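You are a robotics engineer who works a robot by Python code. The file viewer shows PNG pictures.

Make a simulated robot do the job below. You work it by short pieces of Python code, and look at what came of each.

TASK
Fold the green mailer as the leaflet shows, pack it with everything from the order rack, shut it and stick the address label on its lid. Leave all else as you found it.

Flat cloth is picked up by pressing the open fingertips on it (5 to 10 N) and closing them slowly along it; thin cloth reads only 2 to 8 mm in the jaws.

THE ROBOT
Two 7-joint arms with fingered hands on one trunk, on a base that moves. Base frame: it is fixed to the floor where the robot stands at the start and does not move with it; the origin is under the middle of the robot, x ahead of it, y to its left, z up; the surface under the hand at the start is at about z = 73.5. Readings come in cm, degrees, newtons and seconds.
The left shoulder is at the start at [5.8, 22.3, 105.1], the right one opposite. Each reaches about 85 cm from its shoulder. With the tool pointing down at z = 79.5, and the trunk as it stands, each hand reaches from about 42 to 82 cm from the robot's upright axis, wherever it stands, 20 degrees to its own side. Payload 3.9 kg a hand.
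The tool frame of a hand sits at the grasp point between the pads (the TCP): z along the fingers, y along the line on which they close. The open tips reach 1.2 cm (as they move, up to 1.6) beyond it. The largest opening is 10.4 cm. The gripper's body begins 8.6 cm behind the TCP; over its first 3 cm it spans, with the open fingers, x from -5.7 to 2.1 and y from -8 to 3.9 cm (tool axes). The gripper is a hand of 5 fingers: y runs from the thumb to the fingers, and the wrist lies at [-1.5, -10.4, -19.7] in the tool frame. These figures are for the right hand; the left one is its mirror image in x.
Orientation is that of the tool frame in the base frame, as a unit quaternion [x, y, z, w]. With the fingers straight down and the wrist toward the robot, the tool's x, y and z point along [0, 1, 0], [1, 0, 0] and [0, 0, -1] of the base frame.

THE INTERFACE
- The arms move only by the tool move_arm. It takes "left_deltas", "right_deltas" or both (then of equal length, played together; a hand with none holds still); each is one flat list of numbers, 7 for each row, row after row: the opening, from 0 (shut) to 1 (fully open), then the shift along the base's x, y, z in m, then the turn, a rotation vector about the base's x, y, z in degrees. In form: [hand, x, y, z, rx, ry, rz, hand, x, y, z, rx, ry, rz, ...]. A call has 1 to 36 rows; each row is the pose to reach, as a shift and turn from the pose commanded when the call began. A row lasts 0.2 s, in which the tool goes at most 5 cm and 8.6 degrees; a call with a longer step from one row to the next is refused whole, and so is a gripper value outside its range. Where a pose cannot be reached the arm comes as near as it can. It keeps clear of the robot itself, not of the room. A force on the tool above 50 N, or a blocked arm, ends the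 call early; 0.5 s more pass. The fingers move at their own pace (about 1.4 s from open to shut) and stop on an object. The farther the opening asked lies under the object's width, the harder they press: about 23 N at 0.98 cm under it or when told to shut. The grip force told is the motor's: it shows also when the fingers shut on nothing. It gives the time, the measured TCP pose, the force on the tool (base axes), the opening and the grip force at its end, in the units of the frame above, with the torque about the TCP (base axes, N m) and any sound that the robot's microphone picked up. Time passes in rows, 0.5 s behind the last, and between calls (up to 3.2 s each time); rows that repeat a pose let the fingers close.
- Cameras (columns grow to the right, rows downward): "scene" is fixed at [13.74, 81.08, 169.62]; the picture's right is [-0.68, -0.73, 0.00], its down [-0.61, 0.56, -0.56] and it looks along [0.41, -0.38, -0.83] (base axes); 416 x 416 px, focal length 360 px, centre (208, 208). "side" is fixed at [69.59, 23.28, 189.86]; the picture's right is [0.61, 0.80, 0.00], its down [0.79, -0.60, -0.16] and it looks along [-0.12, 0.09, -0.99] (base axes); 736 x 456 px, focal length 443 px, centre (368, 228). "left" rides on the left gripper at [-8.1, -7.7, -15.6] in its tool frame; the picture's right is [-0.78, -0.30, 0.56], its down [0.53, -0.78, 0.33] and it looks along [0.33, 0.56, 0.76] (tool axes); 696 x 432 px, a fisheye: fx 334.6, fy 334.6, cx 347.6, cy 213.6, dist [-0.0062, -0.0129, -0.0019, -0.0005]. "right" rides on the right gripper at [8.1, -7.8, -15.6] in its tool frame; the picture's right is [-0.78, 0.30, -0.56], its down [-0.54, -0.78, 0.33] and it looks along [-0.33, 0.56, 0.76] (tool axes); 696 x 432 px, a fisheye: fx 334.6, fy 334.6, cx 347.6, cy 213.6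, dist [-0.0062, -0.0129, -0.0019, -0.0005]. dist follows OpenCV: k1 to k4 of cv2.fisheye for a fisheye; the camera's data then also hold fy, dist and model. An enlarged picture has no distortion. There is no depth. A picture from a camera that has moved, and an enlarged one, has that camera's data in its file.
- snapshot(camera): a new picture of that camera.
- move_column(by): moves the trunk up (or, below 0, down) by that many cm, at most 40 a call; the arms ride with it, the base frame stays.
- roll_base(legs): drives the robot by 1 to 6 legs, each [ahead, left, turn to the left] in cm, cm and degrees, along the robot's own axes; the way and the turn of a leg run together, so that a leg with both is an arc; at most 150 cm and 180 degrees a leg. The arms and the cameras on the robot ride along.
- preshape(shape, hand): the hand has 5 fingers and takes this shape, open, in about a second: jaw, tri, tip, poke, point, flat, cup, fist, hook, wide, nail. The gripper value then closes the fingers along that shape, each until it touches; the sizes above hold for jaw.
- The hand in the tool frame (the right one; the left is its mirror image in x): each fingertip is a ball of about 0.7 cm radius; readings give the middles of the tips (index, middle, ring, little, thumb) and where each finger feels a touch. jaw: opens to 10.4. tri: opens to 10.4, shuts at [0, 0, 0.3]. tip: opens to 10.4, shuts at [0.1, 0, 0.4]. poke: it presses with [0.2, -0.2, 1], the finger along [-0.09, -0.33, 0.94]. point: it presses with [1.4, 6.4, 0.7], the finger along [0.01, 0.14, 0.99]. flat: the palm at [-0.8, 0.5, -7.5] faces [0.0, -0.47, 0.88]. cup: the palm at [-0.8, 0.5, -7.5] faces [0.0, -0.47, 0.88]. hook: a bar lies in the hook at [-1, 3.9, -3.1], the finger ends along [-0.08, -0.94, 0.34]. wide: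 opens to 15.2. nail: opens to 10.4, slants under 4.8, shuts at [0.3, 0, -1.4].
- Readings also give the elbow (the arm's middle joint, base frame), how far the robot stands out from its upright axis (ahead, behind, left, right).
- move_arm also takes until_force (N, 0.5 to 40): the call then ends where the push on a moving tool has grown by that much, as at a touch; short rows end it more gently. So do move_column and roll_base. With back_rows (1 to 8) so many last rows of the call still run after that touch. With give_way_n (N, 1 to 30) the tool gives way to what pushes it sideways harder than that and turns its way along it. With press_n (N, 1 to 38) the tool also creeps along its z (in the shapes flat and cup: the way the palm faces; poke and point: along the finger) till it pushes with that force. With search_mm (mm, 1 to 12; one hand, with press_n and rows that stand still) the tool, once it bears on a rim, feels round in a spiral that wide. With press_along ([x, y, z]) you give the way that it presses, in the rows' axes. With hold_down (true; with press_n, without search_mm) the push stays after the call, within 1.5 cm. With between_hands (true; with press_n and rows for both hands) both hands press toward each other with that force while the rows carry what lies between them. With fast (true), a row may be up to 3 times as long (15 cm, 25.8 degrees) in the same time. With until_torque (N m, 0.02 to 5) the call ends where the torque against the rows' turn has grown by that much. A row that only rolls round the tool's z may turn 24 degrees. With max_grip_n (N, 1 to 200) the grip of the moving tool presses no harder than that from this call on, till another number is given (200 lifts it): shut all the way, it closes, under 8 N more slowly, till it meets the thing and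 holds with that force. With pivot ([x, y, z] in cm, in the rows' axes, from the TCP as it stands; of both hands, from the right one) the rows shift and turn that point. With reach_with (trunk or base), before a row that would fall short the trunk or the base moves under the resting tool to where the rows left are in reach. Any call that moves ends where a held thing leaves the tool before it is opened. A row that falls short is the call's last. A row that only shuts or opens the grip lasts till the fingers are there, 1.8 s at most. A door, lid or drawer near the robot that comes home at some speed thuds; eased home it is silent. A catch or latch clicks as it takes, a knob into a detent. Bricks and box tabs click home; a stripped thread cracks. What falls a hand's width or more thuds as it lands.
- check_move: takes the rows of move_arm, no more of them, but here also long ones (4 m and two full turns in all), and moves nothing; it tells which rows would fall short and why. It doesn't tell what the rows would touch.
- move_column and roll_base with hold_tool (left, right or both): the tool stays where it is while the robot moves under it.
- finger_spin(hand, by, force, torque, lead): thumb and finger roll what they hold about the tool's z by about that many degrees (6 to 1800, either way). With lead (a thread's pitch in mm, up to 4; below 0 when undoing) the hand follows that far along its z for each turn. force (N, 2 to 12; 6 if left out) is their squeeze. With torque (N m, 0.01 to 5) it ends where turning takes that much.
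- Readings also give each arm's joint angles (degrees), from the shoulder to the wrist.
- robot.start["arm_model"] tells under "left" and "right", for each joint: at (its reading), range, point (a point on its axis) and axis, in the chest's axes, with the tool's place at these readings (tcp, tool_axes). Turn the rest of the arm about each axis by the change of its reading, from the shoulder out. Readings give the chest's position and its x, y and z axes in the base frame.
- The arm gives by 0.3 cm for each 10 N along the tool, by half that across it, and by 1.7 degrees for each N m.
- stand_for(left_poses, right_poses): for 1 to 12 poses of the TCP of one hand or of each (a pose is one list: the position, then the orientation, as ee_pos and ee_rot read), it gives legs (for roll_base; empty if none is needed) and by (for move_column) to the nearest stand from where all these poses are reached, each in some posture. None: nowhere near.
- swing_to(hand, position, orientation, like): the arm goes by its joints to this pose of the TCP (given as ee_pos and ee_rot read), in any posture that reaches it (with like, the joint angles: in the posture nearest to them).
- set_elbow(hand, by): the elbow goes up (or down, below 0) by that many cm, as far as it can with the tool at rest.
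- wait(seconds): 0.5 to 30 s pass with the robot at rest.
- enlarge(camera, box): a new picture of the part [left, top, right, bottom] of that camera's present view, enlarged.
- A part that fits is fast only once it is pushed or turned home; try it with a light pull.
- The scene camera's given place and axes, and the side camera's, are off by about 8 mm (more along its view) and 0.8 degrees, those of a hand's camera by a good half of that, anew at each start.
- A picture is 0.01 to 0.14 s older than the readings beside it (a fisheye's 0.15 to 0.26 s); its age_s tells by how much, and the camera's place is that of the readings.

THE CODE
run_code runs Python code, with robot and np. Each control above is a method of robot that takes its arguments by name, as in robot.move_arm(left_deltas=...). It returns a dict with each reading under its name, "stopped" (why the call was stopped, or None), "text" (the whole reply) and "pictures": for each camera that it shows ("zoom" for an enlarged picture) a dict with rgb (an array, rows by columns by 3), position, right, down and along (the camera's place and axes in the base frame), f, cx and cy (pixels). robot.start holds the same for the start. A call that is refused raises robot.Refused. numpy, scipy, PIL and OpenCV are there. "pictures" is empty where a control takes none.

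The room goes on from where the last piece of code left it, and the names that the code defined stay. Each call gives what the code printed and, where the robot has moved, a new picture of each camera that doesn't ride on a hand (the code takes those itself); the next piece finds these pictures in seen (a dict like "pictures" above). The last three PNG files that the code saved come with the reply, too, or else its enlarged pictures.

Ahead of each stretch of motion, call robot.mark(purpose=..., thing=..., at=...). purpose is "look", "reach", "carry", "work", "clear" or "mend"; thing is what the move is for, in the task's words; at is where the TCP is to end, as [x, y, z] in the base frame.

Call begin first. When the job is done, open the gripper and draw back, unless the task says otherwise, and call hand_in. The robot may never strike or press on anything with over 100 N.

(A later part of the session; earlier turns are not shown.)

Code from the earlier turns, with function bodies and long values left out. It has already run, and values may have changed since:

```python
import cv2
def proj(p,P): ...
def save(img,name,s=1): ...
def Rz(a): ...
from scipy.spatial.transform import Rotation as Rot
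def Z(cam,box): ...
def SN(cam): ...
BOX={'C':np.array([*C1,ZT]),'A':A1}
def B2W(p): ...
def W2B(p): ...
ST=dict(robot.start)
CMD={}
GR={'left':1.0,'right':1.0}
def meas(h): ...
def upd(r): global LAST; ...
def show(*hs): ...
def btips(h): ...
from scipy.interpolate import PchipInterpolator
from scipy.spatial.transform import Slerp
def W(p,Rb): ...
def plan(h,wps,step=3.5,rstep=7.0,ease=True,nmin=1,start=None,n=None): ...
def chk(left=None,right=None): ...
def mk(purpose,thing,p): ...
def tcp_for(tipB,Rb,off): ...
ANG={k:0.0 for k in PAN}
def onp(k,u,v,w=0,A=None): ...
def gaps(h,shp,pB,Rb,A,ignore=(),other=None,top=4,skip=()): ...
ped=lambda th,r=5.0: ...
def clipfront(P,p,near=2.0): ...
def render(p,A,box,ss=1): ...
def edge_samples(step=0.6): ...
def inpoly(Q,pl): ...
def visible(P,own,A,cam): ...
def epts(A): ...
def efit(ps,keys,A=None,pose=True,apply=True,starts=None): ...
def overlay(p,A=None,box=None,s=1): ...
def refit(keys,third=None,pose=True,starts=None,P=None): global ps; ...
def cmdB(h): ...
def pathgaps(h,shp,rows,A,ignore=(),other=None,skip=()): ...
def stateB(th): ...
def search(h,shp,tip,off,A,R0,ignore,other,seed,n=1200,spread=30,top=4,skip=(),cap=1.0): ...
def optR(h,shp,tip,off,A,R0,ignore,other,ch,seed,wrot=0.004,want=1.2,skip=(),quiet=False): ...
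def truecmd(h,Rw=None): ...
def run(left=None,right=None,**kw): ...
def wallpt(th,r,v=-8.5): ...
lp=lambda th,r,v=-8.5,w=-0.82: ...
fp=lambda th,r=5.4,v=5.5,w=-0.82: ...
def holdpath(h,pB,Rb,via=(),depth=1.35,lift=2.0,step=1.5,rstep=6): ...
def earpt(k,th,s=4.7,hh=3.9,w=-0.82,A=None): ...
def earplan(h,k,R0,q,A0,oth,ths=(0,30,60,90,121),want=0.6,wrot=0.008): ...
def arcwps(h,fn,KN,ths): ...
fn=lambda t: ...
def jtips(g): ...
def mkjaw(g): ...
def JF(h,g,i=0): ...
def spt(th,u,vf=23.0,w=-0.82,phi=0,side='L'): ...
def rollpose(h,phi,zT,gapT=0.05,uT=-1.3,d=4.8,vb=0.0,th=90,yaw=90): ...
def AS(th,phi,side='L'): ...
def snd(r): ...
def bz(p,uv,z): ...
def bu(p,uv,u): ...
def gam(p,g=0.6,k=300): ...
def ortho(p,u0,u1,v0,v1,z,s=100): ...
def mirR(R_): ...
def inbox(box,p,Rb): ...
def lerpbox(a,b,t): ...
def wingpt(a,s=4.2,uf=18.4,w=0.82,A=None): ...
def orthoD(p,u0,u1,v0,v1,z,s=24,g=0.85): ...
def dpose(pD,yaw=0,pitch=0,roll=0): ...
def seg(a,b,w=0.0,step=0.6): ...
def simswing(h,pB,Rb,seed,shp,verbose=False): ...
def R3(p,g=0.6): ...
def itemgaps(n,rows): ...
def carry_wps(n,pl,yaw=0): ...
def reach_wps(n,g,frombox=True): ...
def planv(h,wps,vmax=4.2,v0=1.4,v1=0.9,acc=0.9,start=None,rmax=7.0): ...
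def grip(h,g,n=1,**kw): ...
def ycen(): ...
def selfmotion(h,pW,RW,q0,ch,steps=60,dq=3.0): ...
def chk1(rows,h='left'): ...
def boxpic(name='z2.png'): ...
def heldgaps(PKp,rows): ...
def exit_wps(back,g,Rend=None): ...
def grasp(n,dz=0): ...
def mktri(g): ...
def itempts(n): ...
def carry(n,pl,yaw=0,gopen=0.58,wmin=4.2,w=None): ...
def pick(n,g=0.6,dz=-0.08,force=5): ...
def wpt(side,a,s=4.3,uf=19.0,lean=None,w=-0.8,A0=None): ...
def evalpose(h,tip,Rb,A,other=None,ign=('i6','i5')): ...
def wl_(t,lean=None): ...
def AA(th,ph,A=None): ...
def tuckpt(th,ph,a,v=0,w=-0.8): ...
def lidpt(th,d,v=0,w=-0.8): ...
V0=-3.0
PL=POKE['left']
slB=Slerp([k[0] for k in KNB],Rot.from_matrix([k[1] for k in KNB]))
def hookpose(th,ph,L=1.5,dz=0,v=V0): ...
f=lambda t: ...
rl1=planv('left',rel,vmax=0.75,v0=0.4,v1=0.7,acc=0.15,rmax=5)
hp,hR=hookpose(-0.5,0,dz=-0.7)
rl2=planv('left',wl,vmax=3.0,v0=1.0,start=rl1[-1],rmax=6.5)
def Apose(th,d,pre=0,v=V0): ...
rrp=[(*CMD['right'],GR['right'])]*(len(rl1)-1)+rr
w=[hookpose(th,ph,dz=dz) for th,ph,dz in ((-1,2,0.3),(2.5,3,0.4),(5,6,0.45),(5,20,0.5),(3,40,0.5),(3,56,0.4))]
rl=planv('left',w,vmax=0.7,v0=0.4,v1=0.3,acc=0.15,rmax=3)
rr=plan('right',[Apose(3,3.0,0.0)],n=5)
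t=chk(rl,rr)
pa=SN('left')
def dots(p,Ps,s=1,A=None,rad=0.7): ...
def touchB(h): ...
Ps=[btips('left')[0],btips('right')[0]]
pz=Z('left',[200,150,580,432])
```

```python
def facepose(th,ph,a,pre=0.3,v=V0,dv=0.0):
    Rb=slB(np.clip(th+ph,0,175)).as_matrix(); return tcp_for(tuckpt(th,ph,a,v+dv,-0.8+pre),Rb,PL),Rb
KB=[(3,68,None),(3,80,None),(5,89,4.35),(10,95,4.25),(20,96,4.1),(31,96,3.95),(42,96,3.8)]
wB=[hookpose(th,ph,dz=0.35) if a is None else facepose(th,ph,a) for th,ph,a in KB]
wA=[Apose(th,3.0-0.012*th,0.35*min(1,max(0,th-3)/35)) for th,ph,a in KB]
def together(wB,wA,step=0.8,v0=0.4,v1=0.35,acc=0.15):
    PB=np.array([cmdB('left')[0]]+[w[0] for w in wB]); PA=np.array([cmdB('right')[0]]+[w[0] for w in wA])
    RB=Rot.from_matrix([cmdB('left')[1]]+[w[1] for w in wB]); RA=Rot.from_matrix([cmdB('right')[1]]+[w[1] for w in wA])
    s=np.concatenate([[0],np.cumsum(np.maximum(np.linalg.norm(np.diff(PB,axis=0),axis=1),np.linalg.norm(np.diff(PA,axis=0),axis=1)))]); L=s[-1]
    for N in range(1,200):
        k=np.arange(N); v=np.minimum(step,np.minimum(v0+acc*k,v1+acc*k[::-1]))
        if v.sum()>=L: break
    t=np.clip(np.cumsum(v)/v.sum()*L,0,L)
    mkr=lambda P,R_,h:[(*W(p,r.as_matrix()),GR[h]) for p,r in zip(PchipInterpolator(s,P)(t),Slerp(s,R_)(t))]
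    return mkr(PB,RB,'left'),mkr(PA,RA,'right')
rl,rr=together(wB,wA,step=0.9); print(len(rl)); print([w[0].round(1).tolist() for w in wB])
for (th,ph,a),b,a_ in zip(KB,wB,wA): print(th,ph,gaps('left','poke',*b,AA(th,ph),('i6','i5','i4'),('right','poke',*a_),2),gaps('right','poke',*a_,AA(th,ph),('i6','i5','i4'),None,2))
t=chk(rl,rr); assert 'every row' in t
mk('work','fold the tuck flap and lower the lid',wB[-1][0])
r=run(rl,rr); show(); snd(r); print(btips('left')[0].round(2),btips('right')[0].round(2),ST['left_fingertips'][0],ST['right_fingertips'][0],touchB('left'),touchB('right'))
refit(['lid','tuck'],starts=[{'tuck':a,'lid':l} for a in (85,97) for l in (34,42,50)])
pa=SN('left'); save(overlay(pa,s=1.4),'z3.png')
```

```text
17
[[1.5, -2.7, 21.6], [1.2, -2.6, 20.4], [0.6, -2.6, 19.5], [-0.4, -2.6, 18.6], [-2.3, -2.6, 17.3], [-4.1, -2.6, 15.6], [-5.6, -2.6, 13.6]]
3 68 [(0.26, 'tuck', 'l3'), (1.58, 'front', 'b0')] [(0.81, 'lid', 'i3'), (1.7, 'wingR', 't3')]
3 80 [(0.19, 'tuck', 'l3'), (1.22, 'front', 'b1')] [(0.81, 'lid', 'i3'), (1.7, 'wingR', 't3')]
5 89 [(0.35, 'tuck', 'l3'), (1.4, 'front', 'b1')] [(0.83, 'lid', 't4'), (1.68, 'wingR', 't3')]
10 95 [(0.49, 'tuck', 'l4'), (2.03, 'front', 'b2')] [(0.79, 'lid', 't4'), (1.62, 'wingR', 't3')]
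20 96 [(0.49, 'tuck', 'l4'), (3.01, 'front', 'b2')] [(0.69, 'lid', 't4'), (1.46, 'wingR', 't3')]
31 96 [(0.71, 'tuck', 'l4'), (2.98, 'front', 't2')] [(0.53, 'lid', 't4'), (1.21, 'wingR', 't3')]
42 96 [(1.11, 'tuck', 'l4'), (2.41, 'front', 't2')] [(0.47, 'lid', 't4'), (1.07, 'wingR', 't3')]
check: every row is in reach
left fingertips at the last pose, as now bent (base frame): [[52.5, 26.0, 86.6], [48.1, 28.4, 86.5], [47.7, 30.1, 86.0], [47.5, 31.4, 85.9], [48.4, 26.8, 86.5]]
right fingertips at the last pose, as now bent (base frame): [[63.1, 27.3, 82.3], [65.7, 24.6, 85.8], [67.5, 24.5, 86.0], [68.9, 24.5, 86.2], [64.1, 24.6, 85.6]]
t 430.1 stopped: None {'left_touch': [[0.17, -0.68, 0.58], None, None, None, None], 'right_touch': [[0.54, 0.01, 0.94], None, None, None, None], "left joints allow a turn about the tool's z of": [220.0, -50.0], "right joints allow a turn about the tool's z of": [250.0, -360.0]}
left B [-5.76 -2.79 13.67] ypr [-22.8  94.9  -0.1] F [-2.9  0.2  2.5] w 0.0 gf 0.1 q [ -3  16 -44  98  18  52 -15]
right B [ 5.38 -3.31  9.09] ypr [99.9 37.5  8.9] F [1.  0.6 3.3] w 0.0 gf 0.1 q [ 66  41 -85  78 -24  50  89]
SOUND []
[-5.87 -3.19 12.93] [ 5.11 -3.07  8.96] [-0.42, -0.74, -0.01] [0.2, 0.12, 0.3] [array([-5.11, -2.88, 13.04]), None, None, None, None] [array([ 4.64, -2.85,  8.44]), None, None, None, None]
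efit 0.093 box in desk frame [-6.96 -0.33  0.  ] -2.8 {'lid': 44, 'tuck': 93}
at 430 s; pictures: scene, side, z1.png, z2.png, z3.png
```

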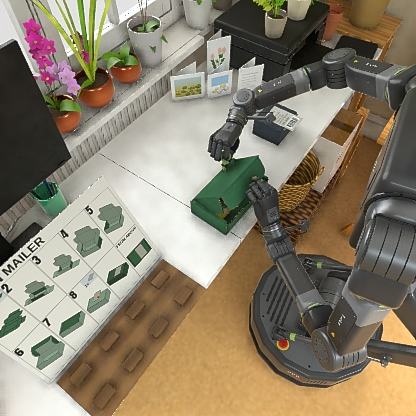

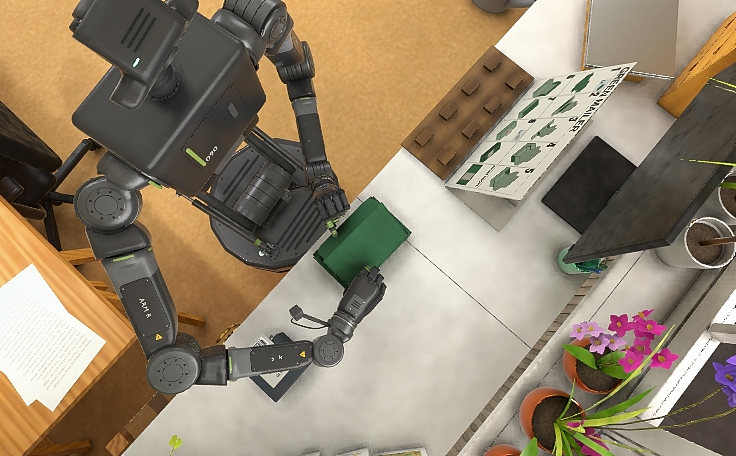

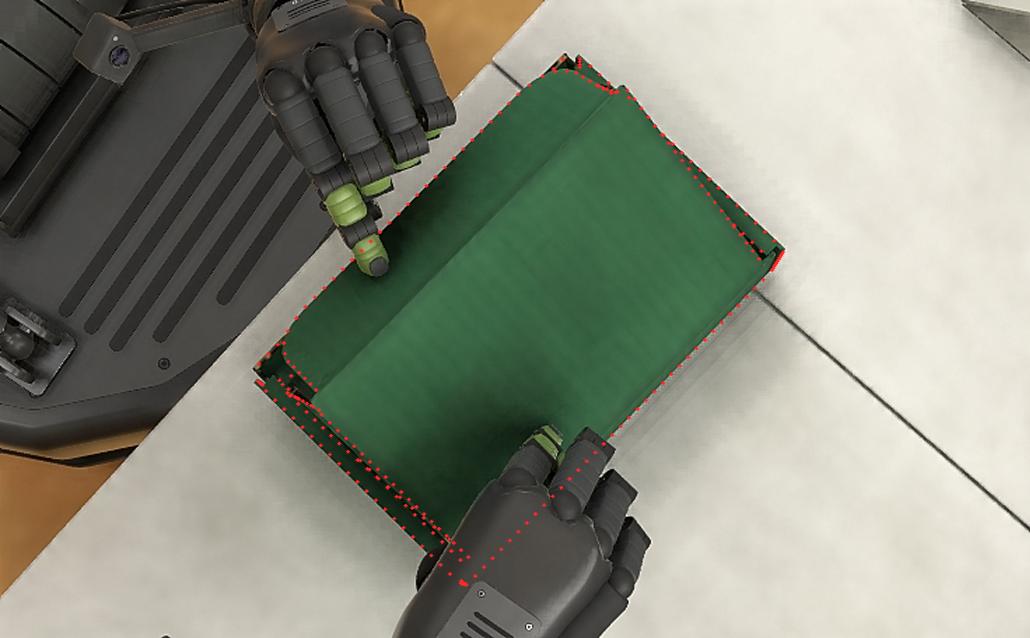

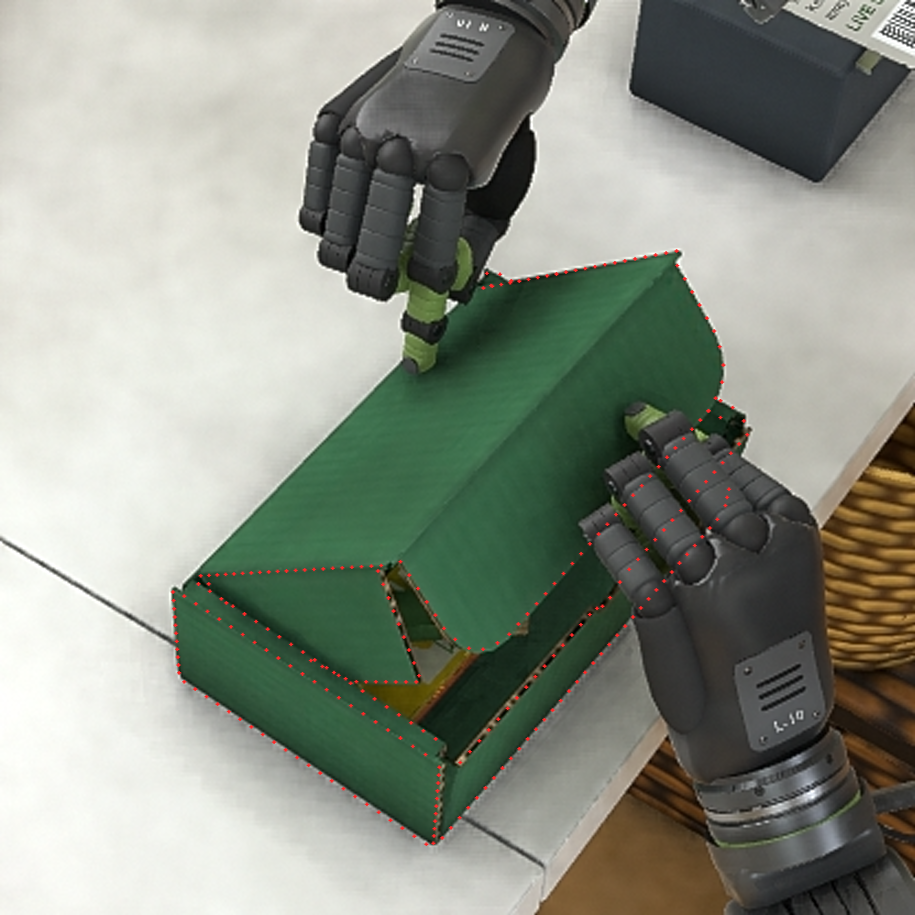

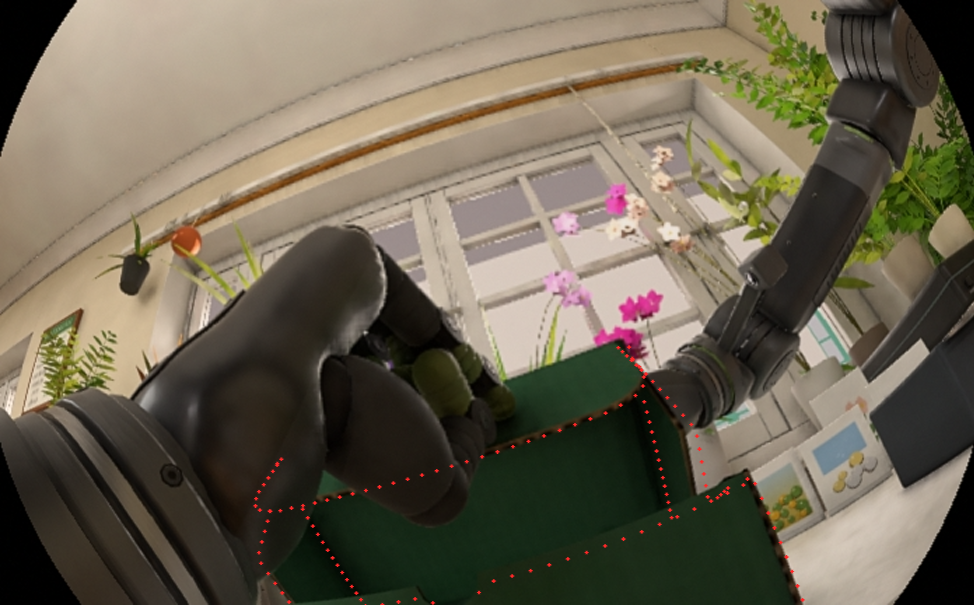

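```python
r=upd(robot.wait(seconds=1.0)); show(); print({h:(np.array(r[h+'_mean force'])@Rz(BOX['A'])).round(2) for h in ('left','right')},ST['left_fingertips'][0],touchB('left'),touchB('right'))
Ps=[btips('left')[0],btips('right')[0]]
pr=SN('right'); save(dots(dict(pr,rgb=gam(pr)),Ps,1.5),'z1.png')
pz=Z('left',[270,170,620,432]); save(dots(dict(pz,rgb=gam(pz,0.6)),Ps[:1],1.4),'z2.png')
c=proj(SN('side'),B2W([-1,-8,8])[None])[0]; pz=Z('side',[int(c[0]-40),int(c[1]-35),int(c[0]+40),int(c[1]+35)]); save(gam(pz),'z3.png',1.3)
```

```text
t 431.1 stopped: None {'left_mean force': [-2.49, -0.46, 2.72], 'left_touch': [[0.14, -0.7, 0.57], None, None, None, None], 'right_mean force': [1.4, 0.73, 1.67], 'right_touch': [[0.43, 0.22, 1.03], None, None, None, None]}
left B [-5.73 -2.82 13.67] ypr [-22.7  94.9  -0.1] F [-1.6 -1.9  2.2] w 0.0 gf 0.1 q [ -3  16 -44  98  18  52 -15]
right B [ 5.47 -3.29  9.13] ypr [100.1  37.6   8.8] F [1.5 1.7 1.2] w 0.0 gf 0.0 q [ 66  40 -85  78 -24  50  89]
{'left': array([-2.53, -0.1 ,  2.72]), 'right': array([1.49, 0.52, 1.67])} [-0.32, -0.6, -0.01] [array([-5.1 , -2.94, 13.02]), None, None, None, None] [array([ 4.81, -2.59,  8.52]), None, None, None, None]
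at 431 s; pictures: scene, side, z1.png, z2.png, z3.png
```

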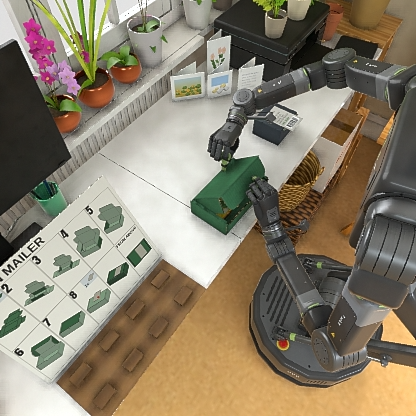

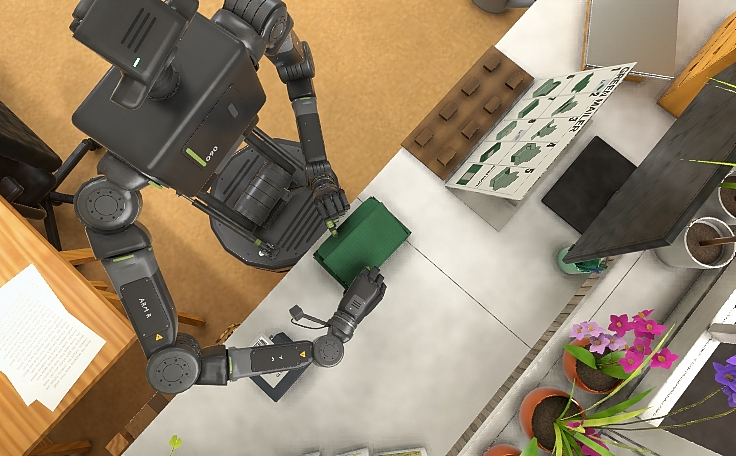

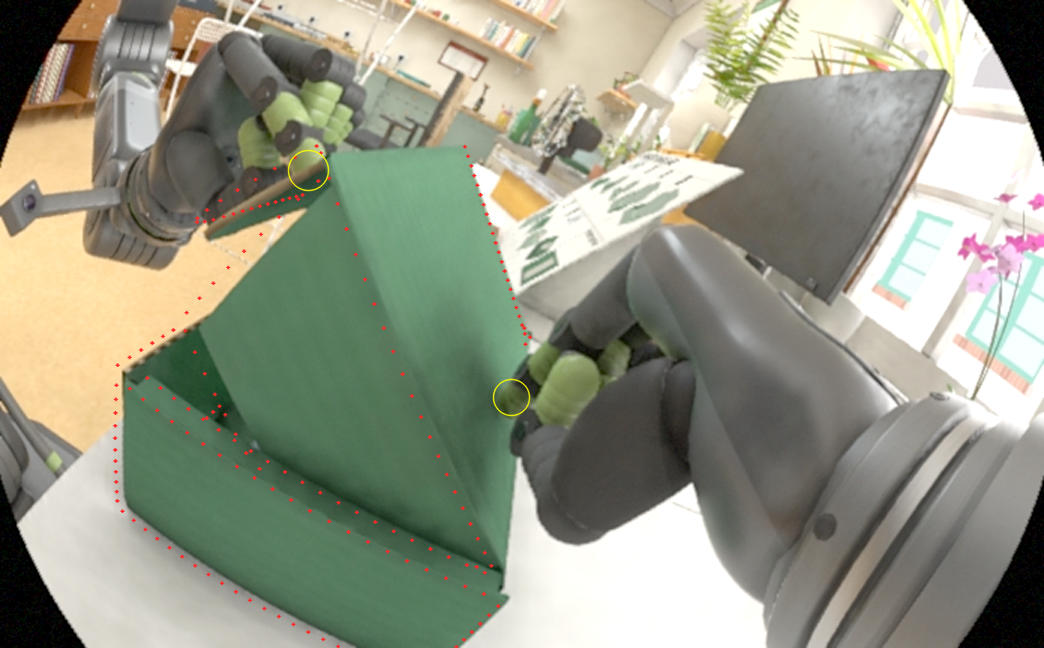

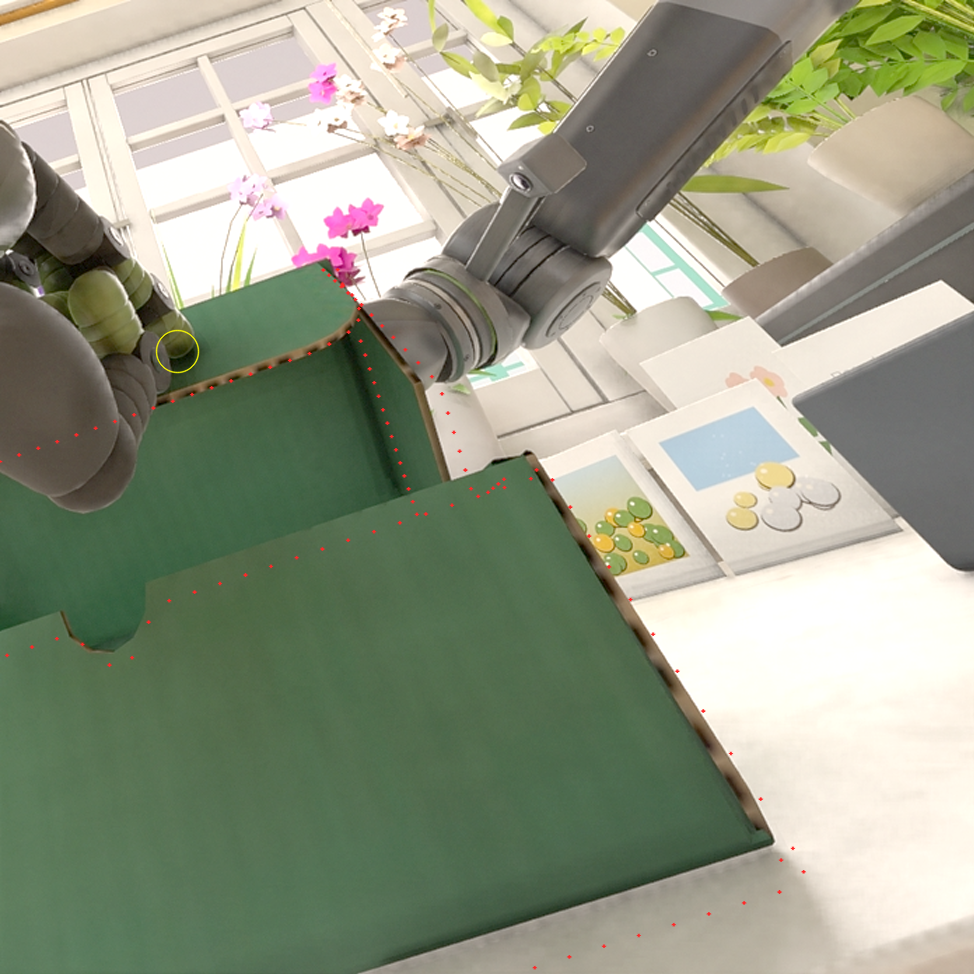

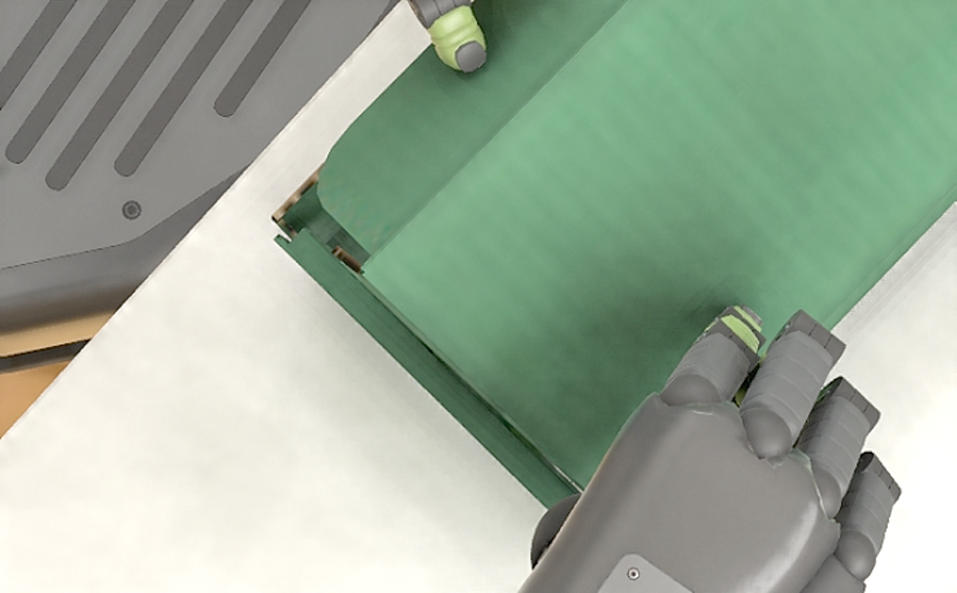

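```python
Rb=cmdB('left')[1]; cB=cmdB('left')[0]; base0=tuckpt(46.5,93,3.88,V0,-0.4)
def Bto(th,ph,a,pre): return cB+(tuckpt(th,ph,a,V0,-0.4+pre)-base0),Rb
KB=[(50,97,3.83,0.08),(54,100,3.76,0.15),(58,102,3.68,0.2)]
wB=[Bto(*k) for k in KB]; wA=[Apose(k[0],3.0-0.012*k[0],p_) for k,p_ in zip(KB,(0.33,0.42,0.48))]
print(cB.round(2),[w[0].round(2).tolist() for w in wB],cmdB('right')[0].round(2),[w[0].round(2).tolist() for w in wA])
for k,b,a_ in zip(KB,wB,wA): print(k,gaps('left','poke',*b,AA(*k[:2]),('i6','i5','i4'),('right','poke',*a_),2),gaps('right','poke',*a_,AA(*k[:2]),('i6','i5','i4'),None,2))
rl,rr=together(wB,wA,step=0.7); t=chk(rl,rr); assert 'every row' in t
mk('work','guide the tuck flap behind the front wall',wB[-1][0])
r=run(rl,rr); show(); snd(r); print(btips('left')[0].round(2),btips('right')[0].round(2),ST['left_fingertips'][0],ST['right_fingertips'][0],touchB('left'),touchB('right'))
ANG['wingR']=88
refit(['lid','tuck','front'],starts=[{'tuck':a,'lid':l} for a in (95,103) for l in (52,58)])
print('edge',onp('tuck',32.16,0,-0.1).round(2),'wall top inner',onp('front',-13.17,3,0.1).round(2),'r',np.linalg.norm(onp('tuck',32.16,0,-0.1)-onp('lid',13.25,0,0)).round(2))
pr=Z('right',[40,60,300,320]); save(overlay(dict(pr,rgb=gam(pr)),s=1.3),'z3.png')
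```

```text
[-5.5  -2.67 13.6 ] [[-5.56, -2.67, 12.66], [-5.64, -2.67, 11.71], [-5.73, -2.67, 10.84]] [ 5.42 -3.39  8.98] [[5.15, -3.39, 8.74], [5.0, -3.4, 8.53], [4.89, -3.4, 8.34]]
(50, 97, 3.83, 0.08) [(1.18, 'tuck', 't4'), (1.95, 'front', 't2')] [(0.53, 'lid', 't4'), (1.06, 'wingR', 't3')]
(54, 100, 3.76, 0.15) [(1.25, 'tuck', 'l4'), (1.67, 'front', 't3')] [(0.47, 'lid', 't4'), (0.96, 'wingR', 't2')]
(58, 102, 3.68, 0.2) [(1.28, 'tuck', 'l4'), (1.4, 'front', 't3')] [(0.44, 'lid', 't4'), (0.87, 'wingR', 't2')]
check: every row is in reach
left fingertips at the last pose, as now bent (base frame): [[52.2, 26.0, 83.8], [47.9, 28.3, 83.6], [47.6, 30.1, 83.2], [47.3, 31.4, 83.1], [48.1, 26.7, 83.8]]
right fingertips at the last pose, as now bent (base frame): [[62.5, 27.3, 81.7], [64.8, 24.4, 85.3], [66.5, 24.1, 85.6], [67.9, 23.9, 85.9], [63.2, 24.4, 85.0]]
t 432.8 stopped: None {'left_touch': [[0.09, -0.89, 0.57], None, None, None, None], 'right_touch': [[0.71, -0.02, 0.97], None, None, None, None], "left joints allow a turn about the tool's z of": [270.0, -50.0], "right joints allow a turn about the tool's z of": [240.0, -360.0]}
left B [-6.1  -2.75 11.02] ypr [-22.9  94.6  -0.1] F [-5.2 -1.5  1. ] w 0.0 gf 0.0 q [ -3  16 -45  92  17  56 -13]
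right B [ 5.1  -3.34  8.79] ypr [95.5 36.8  5.3] F [6.  4.  8.3] w 0.0 gf 0.1 q [ 64  44 -85  85 -26  40  88]
SOUND []
[-6.29 -3.16 10.12] [ 4.78 -3.42  8.55] [-0.45, -0.9, -0.09] [0.3, -0.2, 0.19] [array([-5.48, -2.92, 10.18]), None, None, None, None] [array([ 4.27, -2.85,  8.07]), None, None, None, None]
efit 0.099 box in desk frame [-6.94 -0.35  0.  ] -2.7 {'lid': 58, 'tuck': 96, 'front': 83}
edge [-7.39  0.    7.82] wall top inner [-7.33  3.    6.56] r 13.83
at 433 s; pictures: scene, side, z1.png, z2.png, z3.png
```

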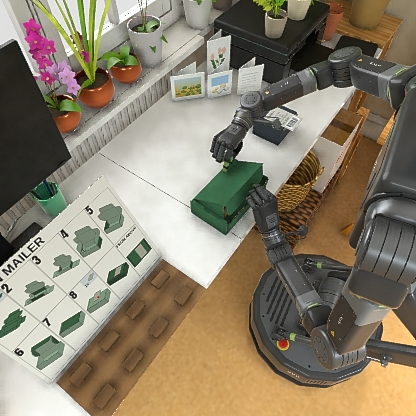

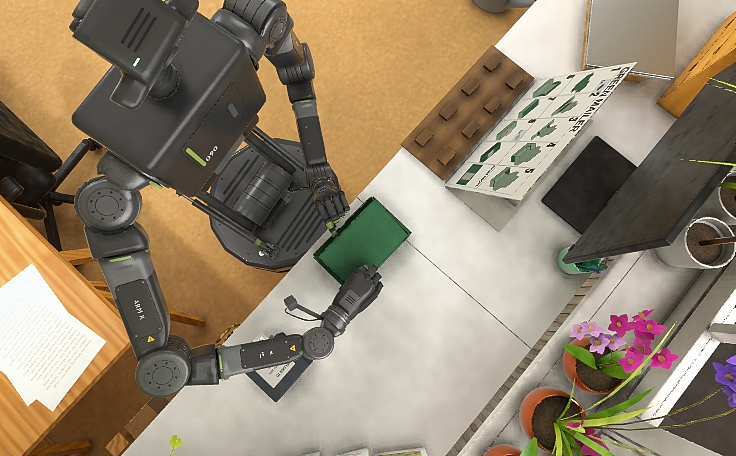

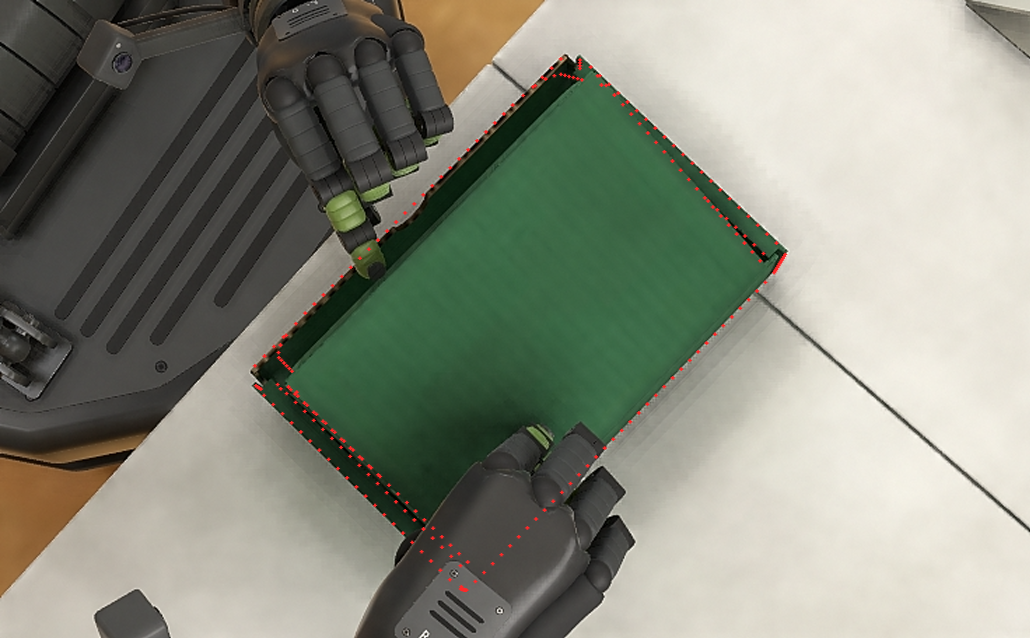

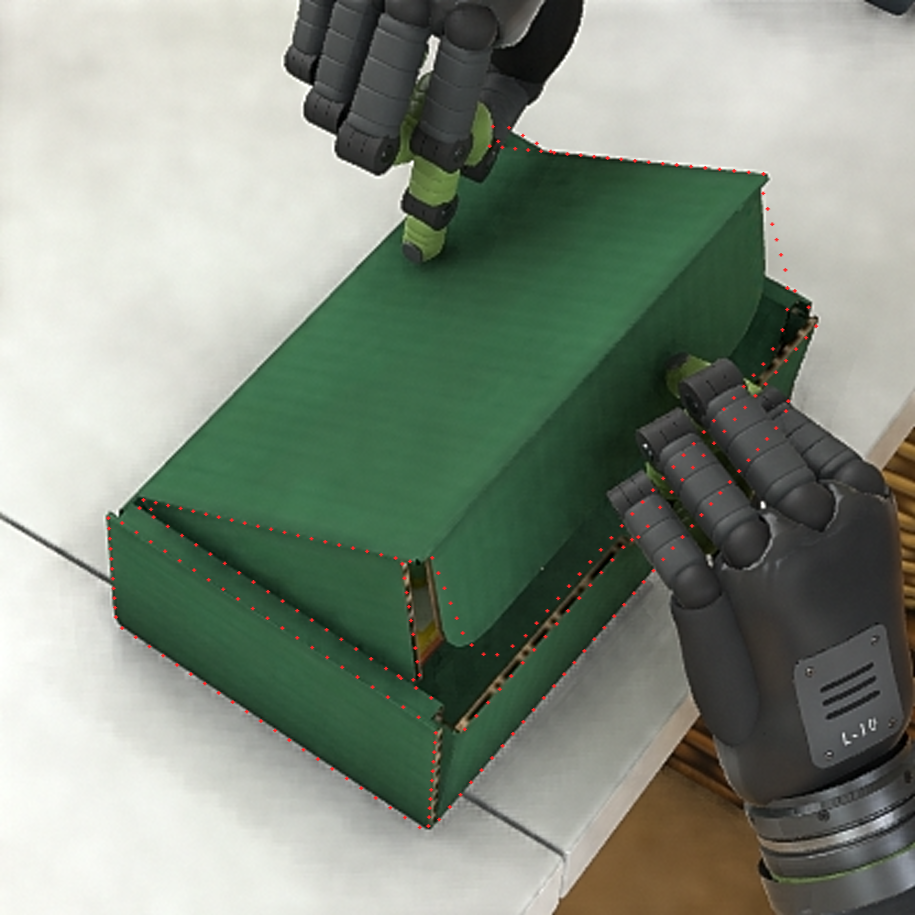

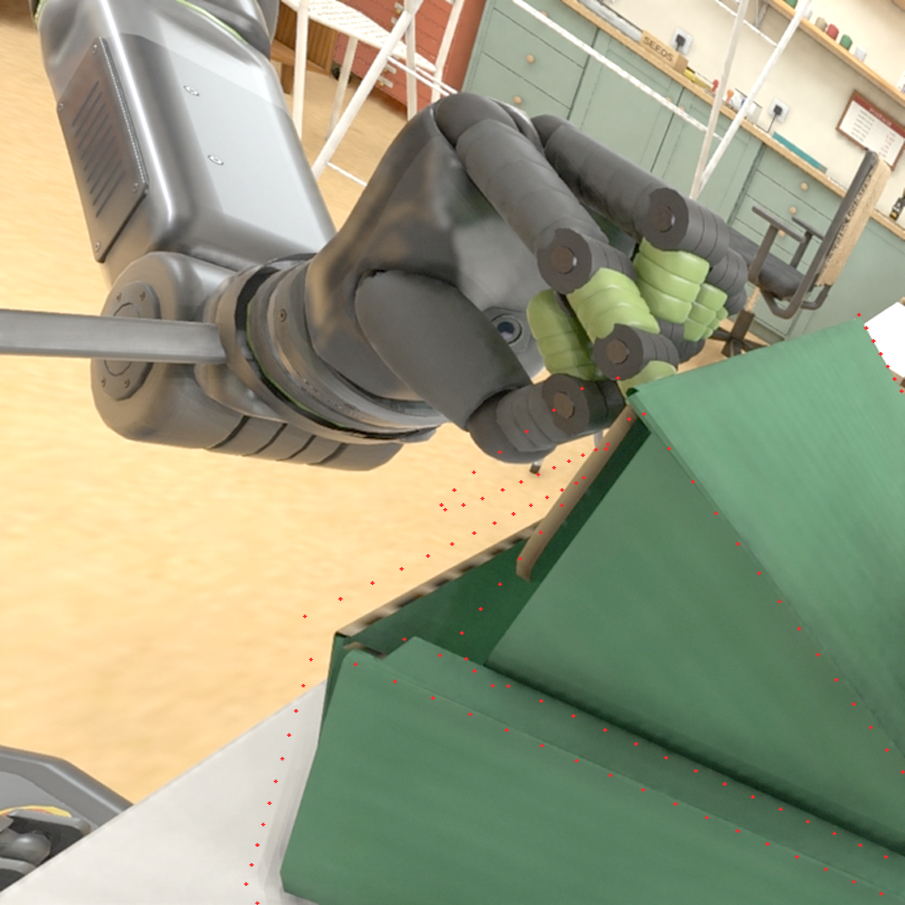

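```python
ANG.update(front=85.5)
refit(['lid','tuck'],starts=[{'tuck':a,'lid':l} for a in (106,110,114) for l in (58,)])
print(ANG['lid'],ANG['tuck'],'edge',onp('tuck',32.16,0,-0.1).round(2),'wall top inner',onp('front',-13.17,3,0.1).round(2),'r',np.linalg.norm(onp('tuck',32.16,0,-0.1)-onp('lid',13.25,0,0)).round(2))
pr=Z('right',[40,60,300,320]); save(overlay(dict(pr,rgb=gam(pr)),s=1.3),'z3.png')
```

```text
efit 0.083 box in desk frame [-6.96 -0.34  0.  ] -2.7 {'lid': 58, 'tuck': 109}
57.57908935777199 108.56858303827435 edge [-6.16  0.    7.42] wall top inner [-7.09  3.    6.58] r 12.57
at 433 s; pictures: z1.png, z2.png, z3.png
```

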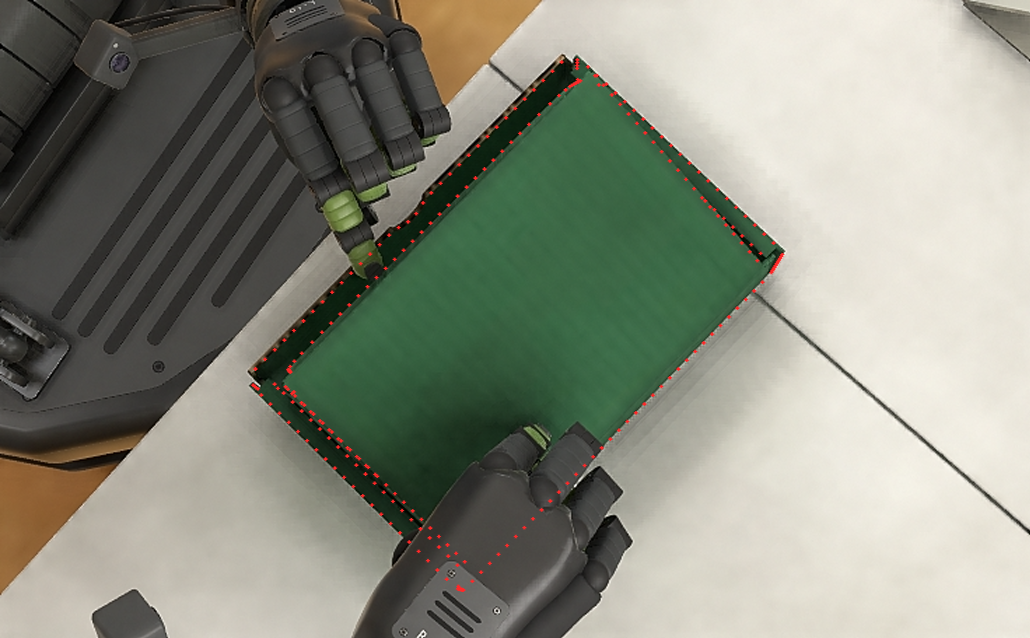

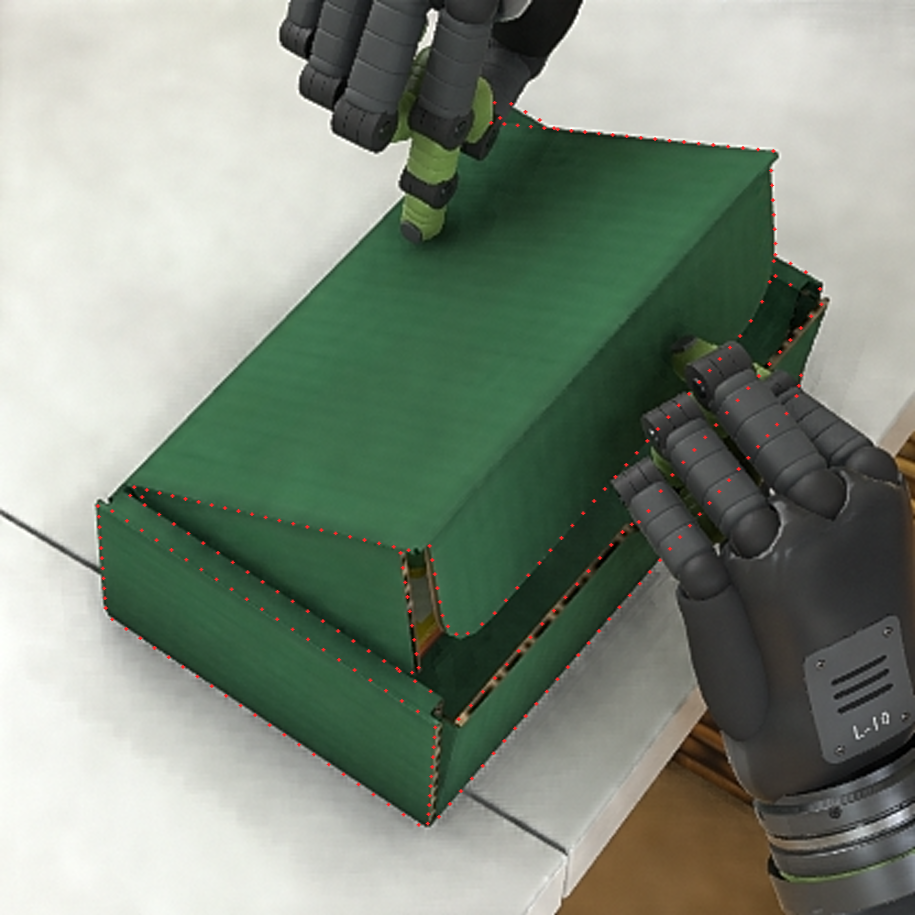

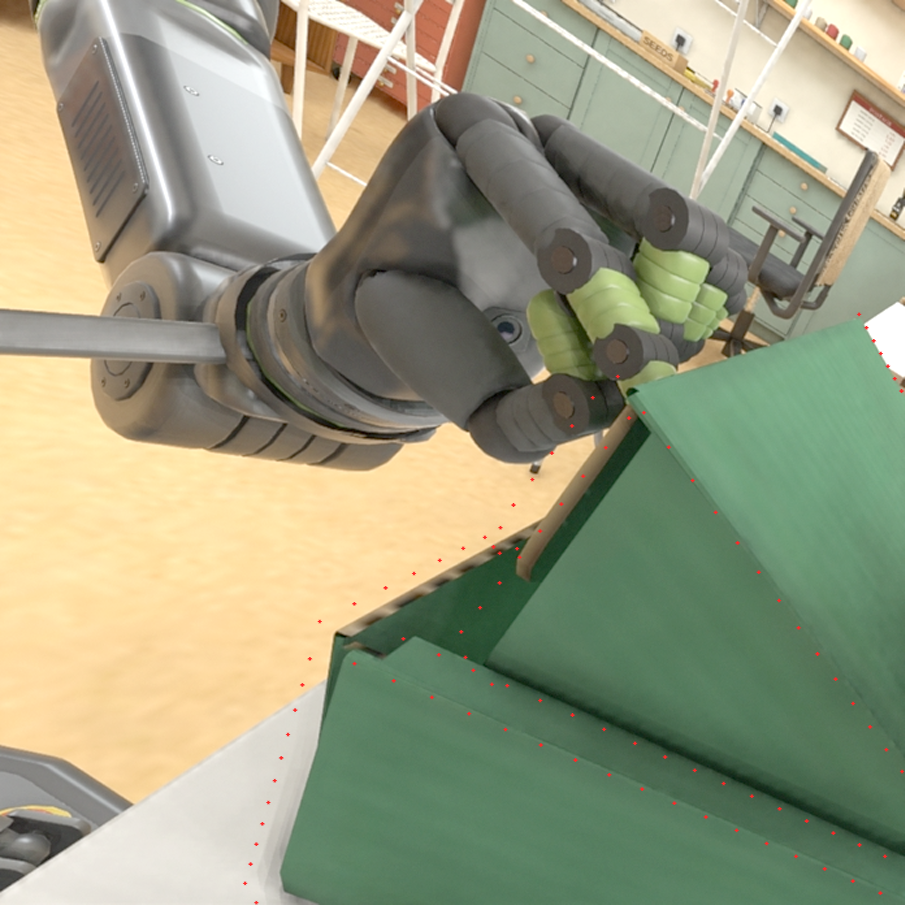

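```python
cB,Rb=cmdB('left'); base0=tuckpt(60,108.6,3.3,V0,-0.4)
def Bto(th,ph,a,pre): return cB+(tuckpt(th,ph,a,V0,-0.4+pre)-base0),Rb
KB=[(63.5,106.5,3.3,-0.03),(67,105,3.3,-0.06),(70,103.5,3.3,-0.08)]
wB=[Bto(*k) for k in KB]; wA=[Apose(k[0],3.0-0.012*k[0],p_) for k,p_ in zip(KB,(0.45,0.48,0.52))]
print(cB.round(2),[w[0].round(2).tolist() for w in wB])
for k,b,a_ in zip(KB,wB,wA): print(k,gaps('left','poke',*b,AA(*k[:2]),('i6','i5','i4'),('right','poke',*a_),2),gaps('right','poke',*a_,AA(*k[:2]),('i6','i5','i4'),None,2))
rl,rr=together(wB,wA,step=0.6); t=chk(rl,rr); assert 'every row' in t
mk('work','guide the tuck flap behind the front wall',wB[-1][0])
r=run(rl,rr); show(); snd(r); print(btips('left')[0].round(2),btips('right')[0].round(2),ST['left_fingertips'][0],ST['right_fingertips'][0],touchB('left'),touchB('right'))
refit(['lid','tuck'],starts=[{'tuck':a,'lid':l} for a in (100,106) for l in (64,68,72)])
pr=Z('right',[40,80,300,340]); save(gam(pr),'z3.png',1.2)
```

```text
[-5.73 -2.65 10.84] [[-6.06, -2.65, 10.12], [-6.31, -2.65, 9.37], [-6.5, -2.65, 8.71]]
(63.5, 106.5, 3.3, -0.03) [(1.48, 'front', 't4'), (1.8, 'tuck', 'l4')] [(0.52, 'lid', 't4'), (0.87, 'wingR', 't2')]
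(67, 105, 3.3, -0.06) [(1.54, 'front', 't4'), (1.81, 'tuck', 'l2')] [(0.53, 'lid', 't4'), (0.83, 'wingR', 't2')]
(70, 103.5, 3.3, -0.08) [(1.43, 'front', 'l4'), (1.77, 'tuck', 'l2')] [(0.53, 'lid', 't4'), (0.78, 'wingR', 't2')]
check: every row is in reach
left fingertips at the last pose, as now bent (base frame): [[51.3, 25.8, 81.4], [47.2, 28.2, 81.5], [46.8, 30.0, 81.1], [46.6, 31.3, 81.0], [47.4, 26.6, 81.6]]
right fingertips at the last pose, as now bent (base frame): [[62.3, 26.9, 81.1], [64.3, 24.2, 84.9], [66.0, 23.8, 85.2], [67.4, 23.6, 85.6], [62.7, 24.4, 84.5]]
t 434.5 stopped: None {'left_touch': [[0.08, -0.77, 0.57], None, None, None, None], 'right_touch': [[0.53, -0.17, 0.88], None, None, None, None], "left joints allow a turn about the tool's z of": [280.0, -60.0], "right joints allow a turn about the tool's z of": [190.0, -360.0]}
left B [-6.8  -2.53  8.68] ypr [-22.6  94.5  -0.1] F [-3.5 -0.2 -0.2] w 0.0 gf 0.1 q [ -2  16 -47  88  18  61 -14]
right B [ 4.72 -3.38  8.53] ypr [92.1 36.4  3. ] F [3.1 2.9 8.2] w 0.0 gf 0.1 q [ 63  46 -85  90 -26  34  87]
SOUND []
[-6.99 -2.89  7.82] [ 4.39 -3.53  8.19] [-0.4, -0.86, -0.1] [0.31, -0.32, 0.21] [array([-6.19, -2.7 ,  7.96]), None, None, None, None] [array([ 4.13, -3.02,  7.75]), None, None, None, None]
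efit 0.088 box in desk frame [-6.96 -0.34  0.  ] -2.6 {'lid': 68, 'tuck': 103}
at 434 s; pictures: scene, side, z1.png, z2.png, z3.png
```

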